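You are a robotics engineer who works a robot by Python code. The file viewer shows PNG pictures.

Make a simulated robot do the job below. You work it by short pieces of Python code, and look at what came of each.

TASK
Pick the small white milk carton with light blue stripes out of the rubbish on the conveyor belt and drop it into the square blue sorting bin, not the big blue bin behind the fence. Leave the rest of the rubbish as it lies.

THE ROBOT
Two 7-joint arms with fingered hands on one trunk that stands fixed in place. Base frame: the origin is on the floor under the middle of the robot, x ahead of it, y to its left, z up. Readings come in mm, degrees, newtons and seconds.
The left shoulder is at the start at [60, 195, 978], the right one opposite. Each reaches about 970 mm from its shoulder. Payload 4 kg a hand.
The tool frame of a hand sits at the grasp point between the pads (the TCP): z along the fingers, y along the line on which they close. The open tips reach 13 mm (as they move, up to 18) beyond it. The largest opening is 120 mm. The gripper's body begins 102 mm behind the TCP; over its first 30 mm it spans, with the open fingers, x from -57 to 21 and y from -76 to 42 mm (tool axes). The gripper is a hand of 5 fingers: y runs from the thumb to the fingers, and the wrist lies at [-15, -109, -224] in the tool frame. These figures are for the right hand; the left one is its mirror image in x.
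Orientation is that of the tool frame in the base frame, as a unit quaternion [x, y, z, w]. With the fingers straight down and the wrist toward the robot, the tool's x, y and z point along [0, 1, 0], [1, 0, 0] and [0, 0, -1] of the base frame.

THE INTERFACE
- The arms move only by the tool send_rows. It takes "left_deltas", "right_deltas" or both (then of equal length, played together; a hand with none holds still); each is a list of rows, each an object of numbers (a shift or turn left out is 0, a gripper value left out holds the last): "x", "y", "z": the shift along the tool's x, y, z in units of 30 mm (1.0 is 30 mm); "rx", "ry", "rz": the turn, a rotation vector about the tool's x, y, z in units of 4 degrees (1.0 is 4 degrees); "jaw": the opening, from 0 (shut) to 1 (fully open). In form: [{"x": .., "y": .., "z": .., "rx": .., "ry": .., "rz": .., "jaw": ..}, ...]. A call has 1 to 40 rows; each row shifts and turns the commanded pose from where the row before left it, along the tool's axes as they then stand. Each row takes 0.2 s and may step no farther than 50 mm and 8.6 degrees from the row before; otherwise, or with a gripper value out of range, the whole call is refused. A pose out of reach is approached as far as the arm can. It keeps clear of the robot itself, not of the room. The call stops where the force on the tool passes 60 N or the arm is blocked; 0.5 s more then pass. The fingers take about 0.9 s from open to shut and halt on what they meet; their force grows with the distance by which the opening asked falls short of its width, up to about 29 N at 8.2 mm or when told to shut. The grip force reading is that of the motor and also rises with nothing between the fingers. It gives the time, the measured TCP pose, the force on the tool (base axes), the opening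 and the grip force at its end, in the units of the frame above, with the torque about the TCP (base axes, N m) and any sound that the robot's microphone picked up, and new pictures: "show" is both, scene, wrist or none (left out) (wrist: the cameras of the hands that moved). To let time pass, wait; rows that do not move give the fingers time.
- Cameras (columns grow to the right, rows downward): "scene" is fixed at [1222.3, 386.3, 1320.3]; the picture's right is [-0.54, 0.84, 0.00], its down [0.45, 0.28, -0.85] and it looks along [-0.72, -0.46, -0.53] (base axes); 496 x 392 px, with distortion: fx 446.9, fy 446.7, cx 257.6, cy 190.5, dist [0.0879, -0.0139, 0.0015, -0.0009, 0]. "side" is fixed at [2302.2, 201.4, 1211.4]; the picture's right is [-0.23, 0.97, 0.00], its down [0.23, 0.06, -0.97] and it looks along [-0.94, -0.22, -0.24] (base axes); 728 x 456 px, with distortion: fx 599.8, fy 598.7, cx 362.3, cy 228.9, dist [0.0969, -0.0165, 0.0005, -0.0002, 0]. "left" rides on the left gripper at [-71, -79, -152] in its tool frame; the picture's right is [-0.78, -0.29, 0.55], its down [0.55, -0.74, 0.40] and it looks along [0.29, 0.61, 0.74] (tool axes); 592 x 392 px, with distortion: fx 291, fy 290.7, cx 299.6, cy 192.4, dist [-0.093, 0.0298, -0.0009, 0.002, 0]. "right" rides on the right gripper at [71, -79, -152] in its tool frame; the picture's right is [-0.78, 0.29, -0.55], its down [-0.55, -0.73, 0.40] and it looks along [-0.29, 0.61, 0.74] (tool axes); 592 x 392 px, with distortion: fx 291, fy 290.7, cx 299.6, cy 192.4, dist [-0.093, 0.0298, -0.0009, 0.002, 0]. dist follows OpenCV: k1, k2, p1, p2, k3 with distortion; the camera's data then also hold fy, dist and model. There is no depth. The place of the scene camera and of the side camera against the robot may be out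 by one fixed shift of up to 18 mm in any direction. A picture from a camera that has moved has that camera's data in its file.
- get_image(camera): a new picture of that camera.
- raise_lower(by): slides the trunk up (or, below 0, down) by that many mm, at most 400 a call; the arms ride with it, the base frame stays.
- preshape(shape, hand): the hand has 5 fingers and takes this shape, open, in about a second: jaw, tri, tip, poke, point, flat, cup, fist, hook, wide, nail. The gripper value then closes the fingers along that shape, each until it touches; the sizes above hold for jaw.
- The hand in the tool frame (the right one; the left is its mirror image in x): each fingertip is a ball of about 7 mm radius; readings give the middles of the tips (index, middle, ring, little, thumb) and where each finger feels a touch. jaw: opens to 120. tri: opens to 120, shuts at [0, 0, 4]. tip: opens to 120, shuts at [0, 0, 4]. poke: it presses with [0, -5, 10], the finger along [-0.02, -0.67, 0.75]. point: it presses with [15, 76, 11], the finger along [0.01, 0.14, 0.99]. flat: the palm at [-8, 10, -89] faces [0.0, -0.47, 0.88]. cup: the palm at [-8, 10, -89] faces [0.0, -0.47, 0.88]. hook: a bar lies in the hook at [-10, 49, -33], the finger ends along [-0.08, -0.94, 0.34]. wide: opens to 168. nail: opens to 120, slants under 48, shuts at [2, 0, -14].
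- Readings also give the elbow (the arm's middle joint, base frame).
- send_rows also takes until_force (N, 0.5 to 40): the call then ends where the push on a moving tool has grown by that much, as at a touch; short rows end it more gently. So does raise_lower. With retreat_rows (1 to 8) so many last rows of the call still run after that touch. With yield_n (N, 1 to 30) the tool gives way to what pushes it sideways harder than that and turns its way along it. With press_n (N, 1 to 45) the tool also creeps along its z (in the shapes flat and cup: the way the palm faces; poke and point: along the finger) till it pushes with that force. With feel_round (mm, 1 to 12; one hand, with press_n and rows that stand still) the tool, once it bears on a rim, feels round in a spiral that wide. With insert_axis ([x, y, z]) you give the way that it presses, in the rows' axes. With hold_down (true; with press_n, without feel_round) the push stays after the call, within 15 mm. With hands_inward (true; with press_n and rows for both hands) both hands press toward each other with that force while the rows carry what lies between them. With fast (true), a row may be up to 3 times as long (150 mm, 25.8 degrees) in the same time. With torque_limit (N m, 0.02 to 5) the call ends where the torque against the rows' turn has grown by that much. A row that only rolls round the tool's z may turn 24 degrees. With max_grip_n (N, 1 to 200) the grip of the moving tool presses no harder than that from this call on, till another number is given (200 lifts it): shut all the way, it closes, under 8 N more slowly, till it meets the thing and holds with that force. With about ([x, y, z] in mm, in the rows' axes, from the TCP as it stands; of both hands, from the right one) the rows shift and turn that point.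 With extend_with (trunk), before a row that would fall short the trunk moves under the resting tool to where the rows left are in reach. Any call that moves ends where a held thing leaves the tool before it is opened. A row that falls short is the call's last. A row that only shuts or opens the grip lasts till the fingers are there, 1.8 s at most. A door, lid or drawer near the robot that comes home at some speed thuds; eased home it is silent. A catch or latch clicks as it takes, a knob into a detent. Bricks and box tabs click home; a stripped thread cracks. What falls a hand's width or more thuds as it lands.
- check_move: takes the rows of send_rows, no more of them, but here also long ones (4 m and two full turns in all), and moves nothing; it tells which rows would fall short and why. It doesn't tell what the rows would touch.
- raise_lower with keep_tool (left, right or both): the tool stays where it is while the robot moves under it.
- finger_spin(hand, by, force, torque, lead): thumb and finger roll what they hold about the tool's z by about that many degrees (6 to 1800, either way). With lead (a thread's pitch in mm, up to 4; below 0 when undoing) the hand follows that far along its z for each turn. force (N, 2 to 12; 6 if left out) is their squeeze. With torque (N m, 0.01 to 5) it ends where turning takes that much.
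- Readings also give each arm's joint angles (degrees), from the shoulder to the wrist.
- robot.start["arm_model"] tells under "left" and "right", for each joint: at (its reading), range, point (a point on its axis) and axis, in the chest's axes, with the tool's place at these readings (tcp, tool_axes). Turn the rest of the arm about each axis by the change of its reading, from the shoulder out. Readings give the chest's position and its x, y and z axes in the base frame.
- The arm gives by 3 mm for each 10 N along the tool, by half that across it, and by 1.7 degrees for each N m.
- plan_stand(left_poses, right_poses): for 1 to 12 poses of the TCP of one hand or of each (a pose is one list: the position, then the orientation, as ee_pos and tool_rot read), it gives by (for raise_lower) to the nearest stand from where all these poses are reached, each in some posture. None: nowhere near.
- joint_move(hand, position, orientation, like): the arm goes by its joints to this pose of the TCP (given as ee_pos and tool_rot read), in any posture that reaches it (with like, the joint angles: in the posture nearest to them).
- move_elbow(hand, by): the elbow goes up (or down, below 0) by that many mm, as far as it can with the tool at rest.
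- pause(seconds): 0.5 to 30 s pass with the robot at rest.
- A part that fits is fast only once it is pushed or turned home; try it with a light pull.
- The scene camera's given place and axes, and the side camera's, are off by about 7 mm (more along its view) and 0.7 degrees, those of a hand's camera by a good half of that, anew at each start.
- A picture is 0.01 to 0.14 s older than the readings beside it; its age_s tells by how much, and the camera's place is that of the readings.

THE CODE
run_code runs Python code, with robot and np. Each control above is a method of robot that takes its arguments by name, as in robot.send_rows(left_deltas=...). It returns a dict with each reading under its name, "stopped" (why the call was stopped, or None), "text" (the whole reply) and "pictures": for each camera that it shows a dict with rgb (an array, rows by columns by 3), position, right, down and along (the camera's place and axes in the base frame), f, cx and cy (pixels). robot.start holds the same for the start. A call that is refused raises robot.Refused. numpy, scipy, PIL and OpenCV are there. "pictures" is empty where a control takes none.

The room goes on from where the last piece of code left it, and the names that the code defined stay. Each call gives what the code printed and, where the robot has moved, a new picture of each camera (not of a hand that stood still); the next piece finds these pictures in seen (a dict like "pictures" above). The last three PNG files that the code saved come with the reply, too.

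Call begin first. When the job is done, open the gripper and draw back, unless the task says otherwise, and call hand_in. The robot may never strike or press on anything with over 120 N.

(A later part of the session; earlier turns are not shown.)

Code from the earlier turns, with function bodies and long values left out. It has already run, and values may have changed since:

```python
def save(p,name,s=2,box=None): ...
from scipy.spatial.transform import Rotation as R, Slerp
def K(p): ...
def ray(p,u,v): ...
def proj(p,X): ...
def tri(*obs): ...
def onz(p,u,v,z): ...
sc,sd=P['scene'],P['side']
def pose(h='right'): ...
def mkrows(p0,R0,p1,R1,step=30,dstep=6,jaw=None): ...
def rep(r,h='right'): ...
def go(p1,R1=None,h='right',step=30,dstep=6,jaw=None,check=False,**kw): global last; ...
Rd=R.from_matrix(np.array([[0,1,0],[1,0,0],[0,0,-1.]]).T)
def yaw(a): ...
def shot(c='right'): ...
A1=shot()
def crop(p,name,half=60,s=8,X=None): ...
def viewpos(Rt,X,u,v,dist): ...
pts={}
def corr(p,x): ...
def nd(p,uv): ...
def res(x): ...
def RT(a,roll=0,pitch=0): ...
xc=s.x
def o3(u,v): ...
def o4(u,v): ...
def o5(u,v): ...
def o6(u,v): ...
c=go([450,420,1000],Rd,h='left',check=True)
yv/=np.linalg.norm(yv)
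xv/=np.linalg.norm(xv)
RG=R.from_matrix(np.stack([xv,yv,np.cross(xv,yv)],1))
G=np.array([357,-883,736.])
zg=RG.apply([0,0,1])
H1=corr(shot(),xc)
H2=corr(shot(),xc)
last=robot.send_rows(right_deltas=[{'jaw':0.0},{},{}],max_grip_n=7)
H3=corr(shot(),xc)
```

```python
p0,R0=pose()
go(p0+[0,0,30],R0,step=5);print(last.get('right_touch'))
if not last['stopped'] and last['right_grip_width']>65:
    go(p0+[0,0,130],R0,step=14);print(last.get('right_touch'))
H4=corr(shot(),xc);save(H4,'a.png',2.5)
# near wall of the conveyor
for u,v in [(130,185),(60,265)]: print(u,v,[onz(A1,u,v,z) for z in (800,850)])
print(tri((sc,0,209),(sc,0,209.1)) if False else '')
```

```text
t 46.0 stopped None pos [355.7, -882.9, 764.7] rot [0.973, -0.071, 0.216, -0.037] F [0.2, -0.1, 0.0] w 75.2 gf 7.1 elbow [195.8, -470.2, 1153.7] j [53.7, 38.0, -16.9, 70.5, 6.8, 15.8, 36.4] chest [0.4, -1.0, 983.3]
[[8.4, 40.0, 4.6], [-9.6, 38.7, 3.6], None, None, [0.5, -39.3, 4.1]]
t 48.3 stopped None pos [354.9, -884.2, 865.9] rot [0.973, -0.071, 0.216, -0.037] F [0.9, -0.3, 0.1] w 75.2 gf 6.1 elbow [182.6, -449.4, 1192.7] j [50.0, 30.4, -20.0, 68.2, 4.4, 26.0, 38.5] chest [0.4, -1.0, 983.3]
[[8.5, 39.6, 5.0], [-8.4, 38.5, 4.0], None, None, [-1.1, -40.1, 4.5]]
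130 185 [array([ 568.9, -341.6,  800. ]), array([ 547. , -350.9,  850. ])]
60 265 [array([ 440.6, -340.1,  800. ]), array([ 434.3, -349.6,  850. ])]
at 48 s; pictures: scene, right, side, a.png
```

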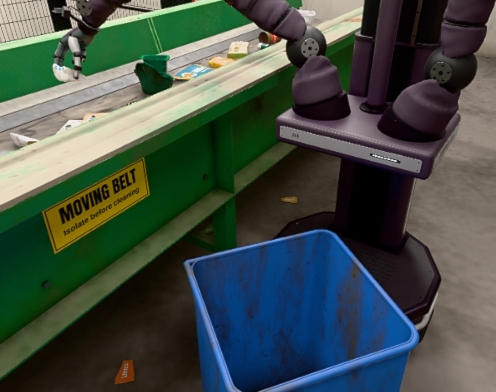

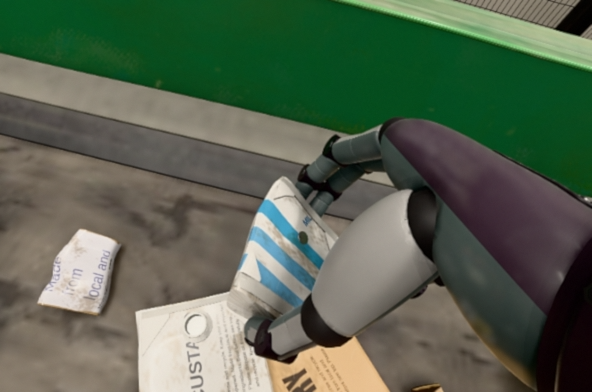

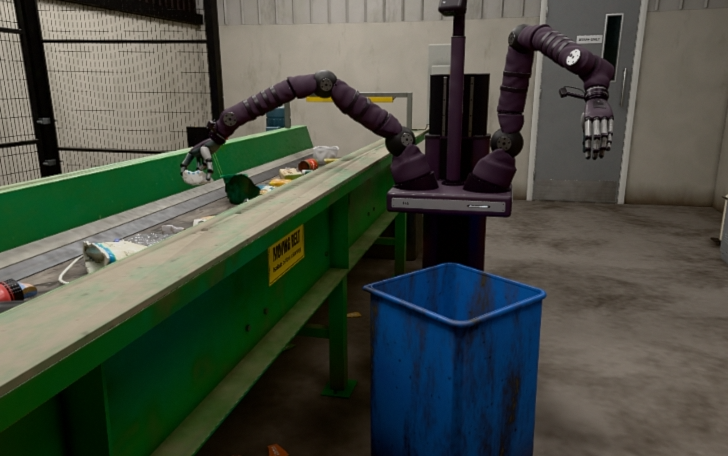

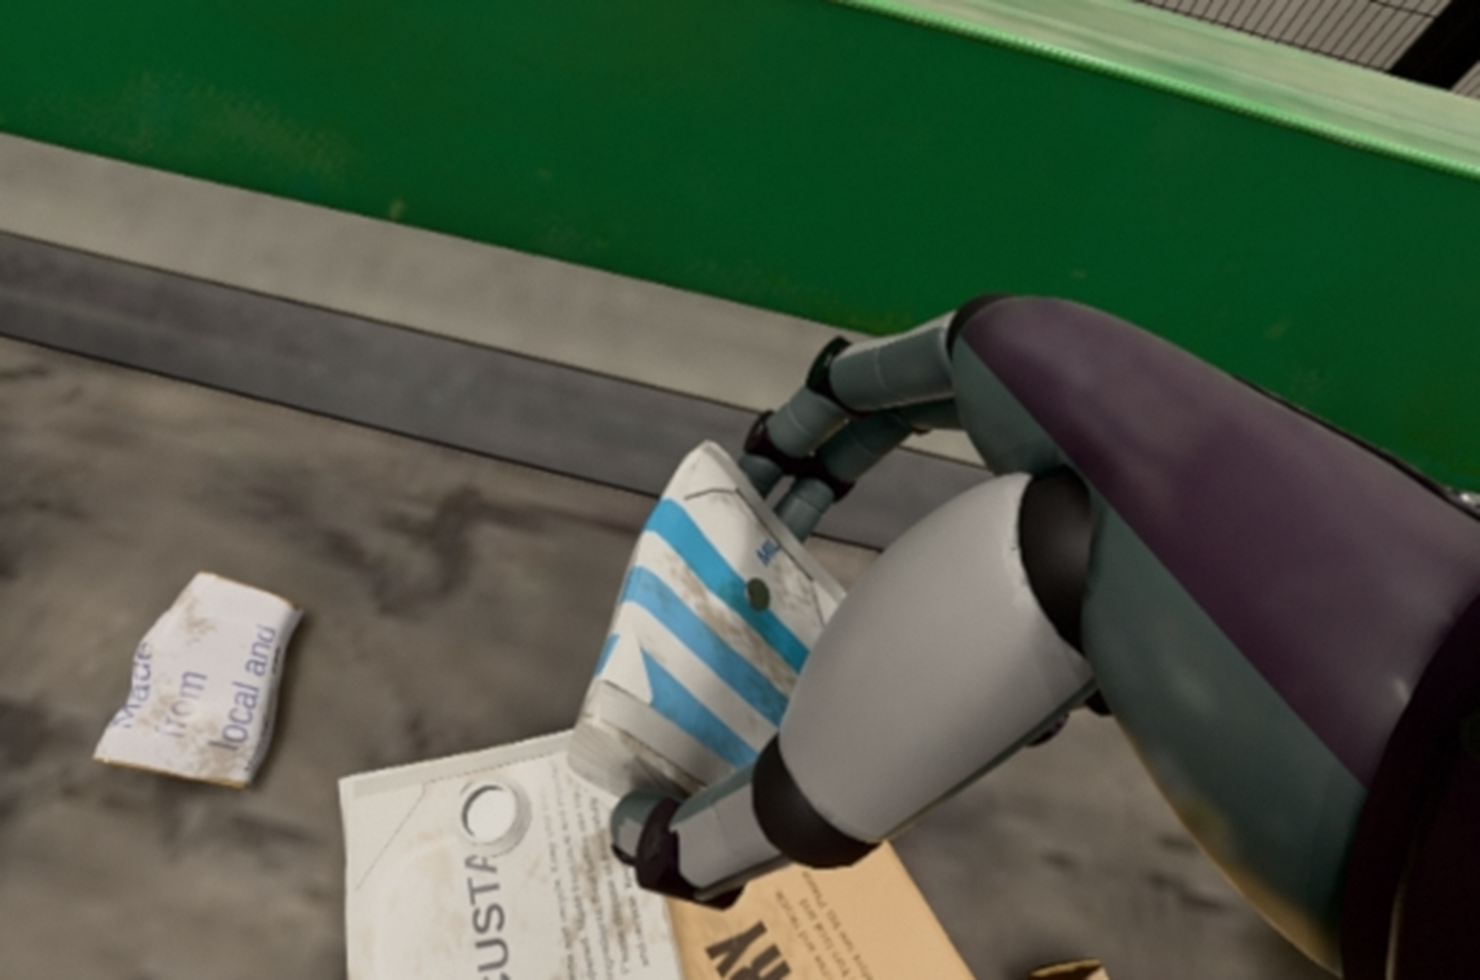

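```python
def ok(): return (not last['stopped']) and last['right_grip_width']>65
go([370,-800,985],RT(-85,15),step=20,dstep=4)
for p,Rt in [([510,-440,990],yaw(-35)),([588,65,960],yaw(25))]:
    if not ok():break
    c=go(p,Rt,step=25,dstep=4,check=True)
    if 'every row is in reach' not in c['text']:break
    go(p,Rt,step=25,dstep=4)
print(last.get('right_touch'))
```

```text
t 50.6 stopped None pos [368.7, -800.3, 983.0] rot [0.991, 0.045, 0.13, -0.007] F [-0.2, 0.8, 0.1] w 77.5 gf 7.3 elbow [146.3, -370.9, 1279.4] j [25.6, 12.7, -33.2, 83.7, -16.4, 30.3, 42.2] chest [0.3, -0.7, 983.3]
every row is in reach
right fingertips at the last pose, as now bent (base frame): [[555.0, -459.0, 985.0], [543.0, -473.0, 985.0], [494.0, -456.0, 1069.0], [485.0, -467.0, 1074.0], [475.0, -414.0, 986.0]]
t 55.3 stopped None pos [513.5, -440.9, 989.9] rot [0.889, 0.458, -0.001, 0.001] F [-0.6, 0.5, 0.8] w 75.5 gf 6.9 elbow [62.7, -322.8, 1311.1] j [-4.8, -5.0, -15.1, 120.8, -60.3, 36.8, 60.7] chest [0.2, -0.7, 983.8]
every row is in reach
right fingertips at the last pose, as now bent (base frame): [[623.0, 94.0, 955.0], [630.0, 77.0, 955.0], [590.0, 42.0, 1039.0], [595.0, 29.0, 1044.0], [544.0, 48.0, 956.0]]
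t 60.9 stopped None pos [587.3, 69.1, 958.9] rot [0.538, 0.843, 0.0, 0.002] F [-0.1, 0.0, 0.1] w 75.5 gf 7.0 elbow [226.2, -215.7, 1294.9] j [-25.3, 25.8, 12.1, 108.8, -56.5, 30.8, 50.1] chest [0.8, 1.2, 983.3]
[[9.5, 40.1, 4.1], [-8.3, 39.3, 4.8], None, None, [-0.3, -40.0, 3.4]]
at 61 s; pictures: scene, right, side
```

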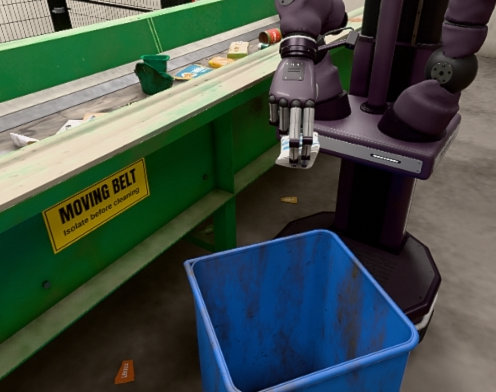

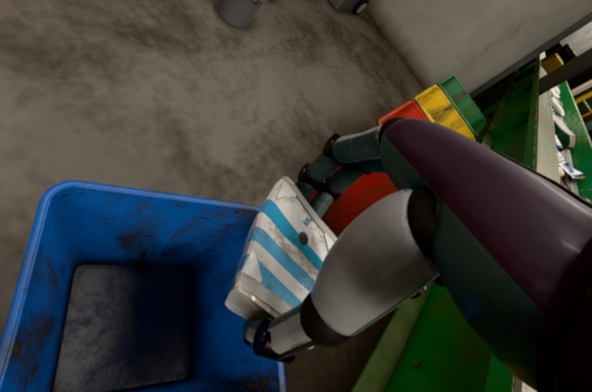

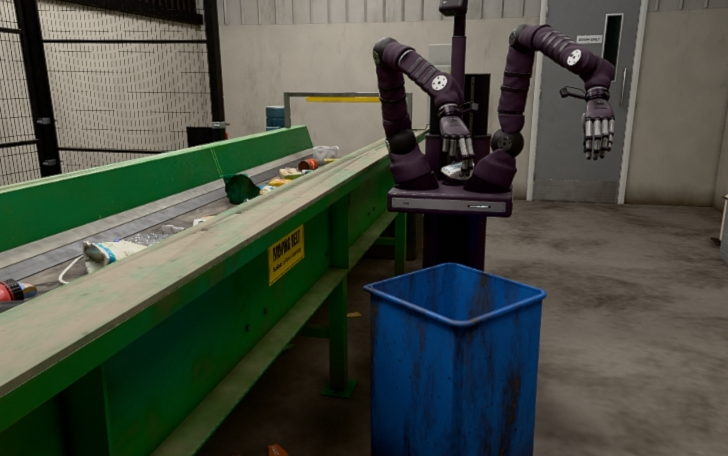

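```python
B1=corr(shot(),xc)
print('rim corner',onz(B1,56,184,605),'floor corners',onz(B1,76,265,10),onz(B1,192,266,10),onz(B1,188,380,10))
c=go([590,72,600],yaw(25),step=20,check=True)
if 'every row is in reach' in c['text']:
    go([590,72,600],yaw(25),step=20)
```

```text
rim corner [550.5 322.9 605. ] floor corners [547.9 315.2  10. ] [844.1 105.3  10. ] [ 616.2 -192.2   10. ]
every row is in reach
right fingertips at the last pose, as now bent (base frame): [[625.0, 97.0, 597.0], [631.0, 80.0, 596.0], [593.0, 45.0, 680.0], [598.0, 32.0, 685.0], [546.0, 51.0, 598.0]]
t 65.2 stopped None pos [586.0, 72.0, 600.0] rot [0.534, 0.845, -0.001, -0.001] F [-0.8, -0.5, 0.1] w 74.2 gf 7.2 elbow [398.7, -218.4, 1089.4] j [-0.6, 66.1, 11.3, 107.6, -152.3, 29.6, 122.4] chest [1.1, 1.2, 983.1]
at 65 s; pictures: scene, right, side
```

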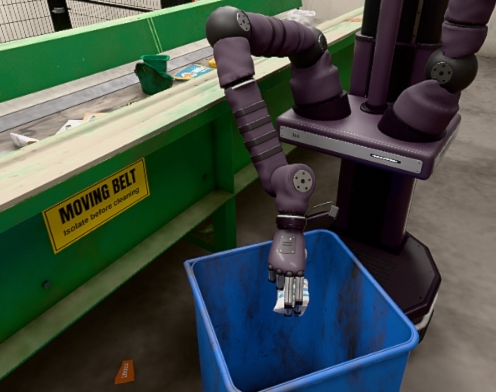

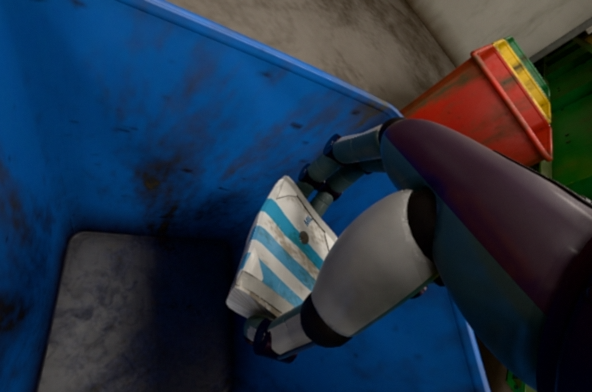

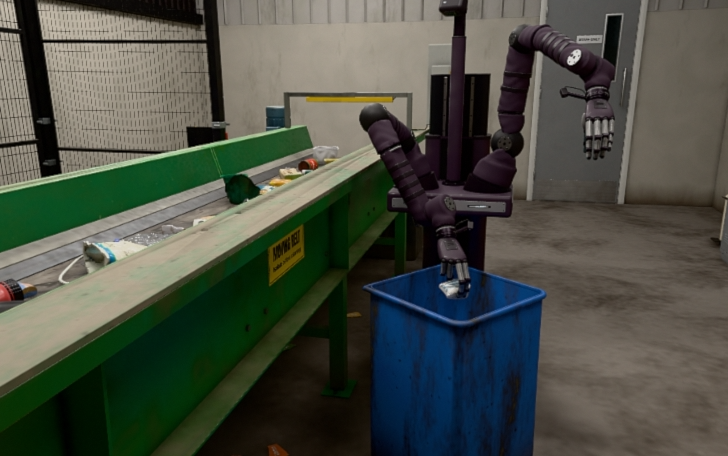

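```python
last=robot.send_rows(right_deltas=[{'jaw':1.0},{},{},{},{},{}]);rep(last)
print([l for l in last['text'].split('\n') if 'sound' in l or 'thud' in l or 'touch' in l])
save(shot(),'a.png',2)
go([580,60,930],yaw(25),step=25)
last=robot.pause(seconds=1.5)
save(shot(),'b.png',2)
```

```text
t 67.3 stopped None pos [586.2, 71.7, 599.9] rot [0.534, 0.845, -0.001, -0.001] F [0.4, 0.2, 0.2] w 112.2 gf 0.0 elbow [399.6, -222.0, 1087.1] j [-0.6, 66.1, 11.3, 107.6, -152.4, 29.5, 122.4] chest [1.2, 1.2, 983.1]
['heard: thud']
t 71.3 stopped None pos [580.6, 55.3, 930.9] rot [0.537, 0.844, 0.0, -0.002] F [0.5, -0.2, -0.1] w 112.2 gf 0.1 elbow [221.8, -211.9, 1301.1] j [-28.6, 25.4, 5.3, 113.4, -58.7, 24.8, 52.8] chest [0.8, 1.2, 983.8]
at 73 s; pictures: scene, right, side, a.png, b.png
```

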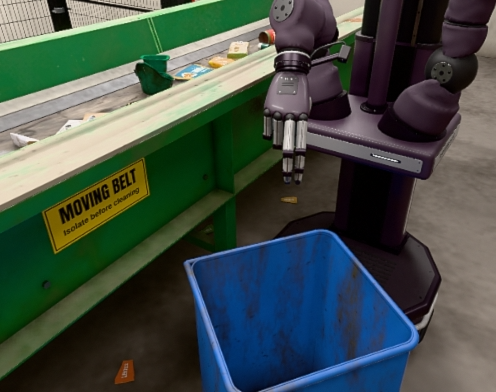

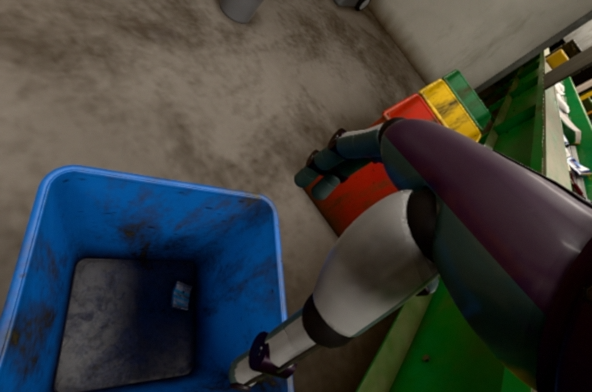

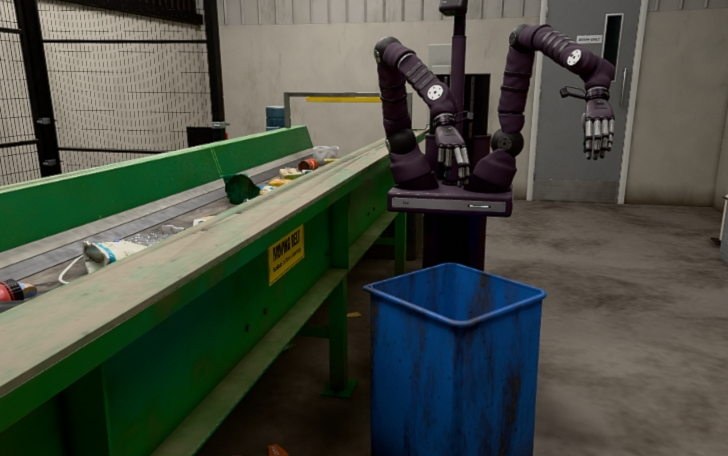

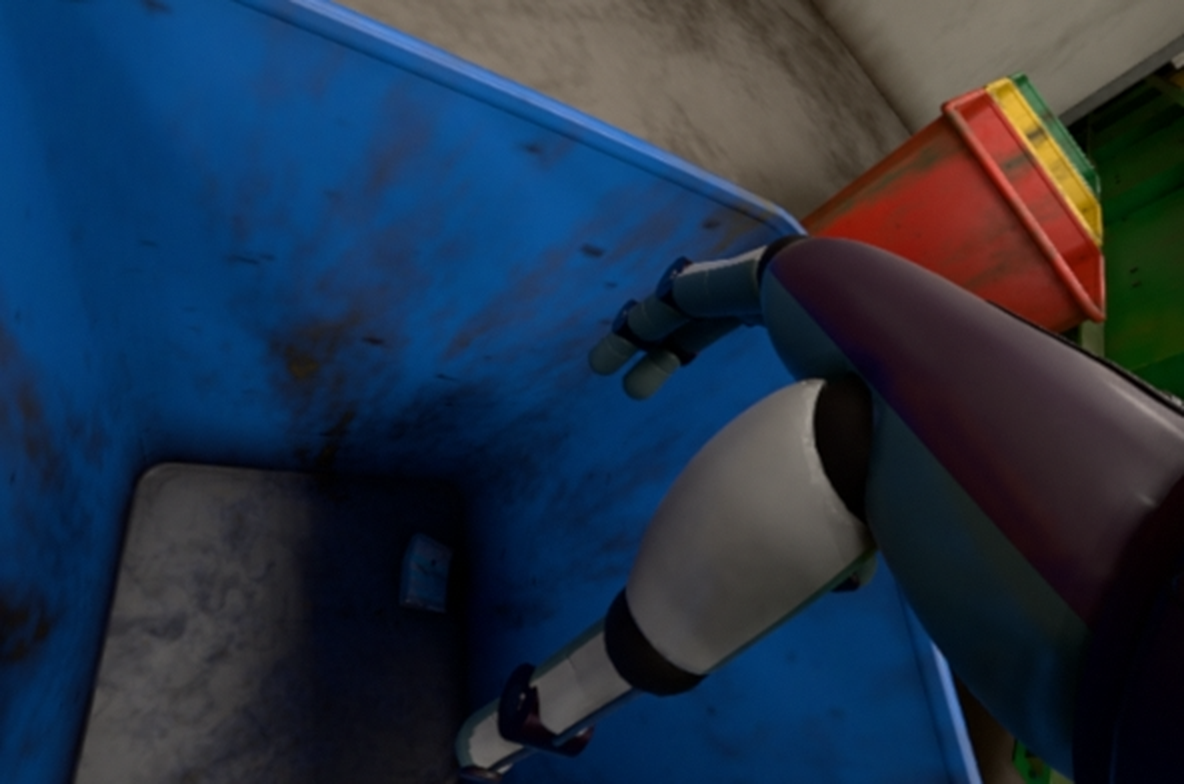

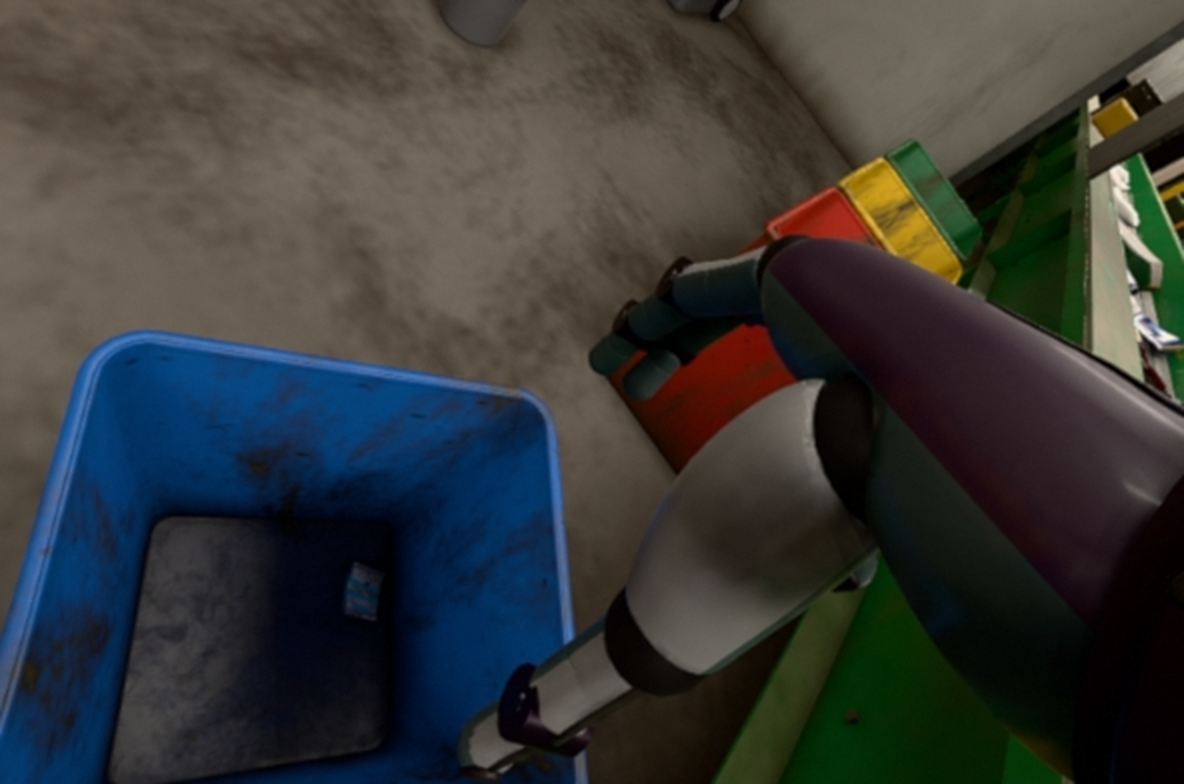

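Request:
hand_in()

```text
Handed in.
```

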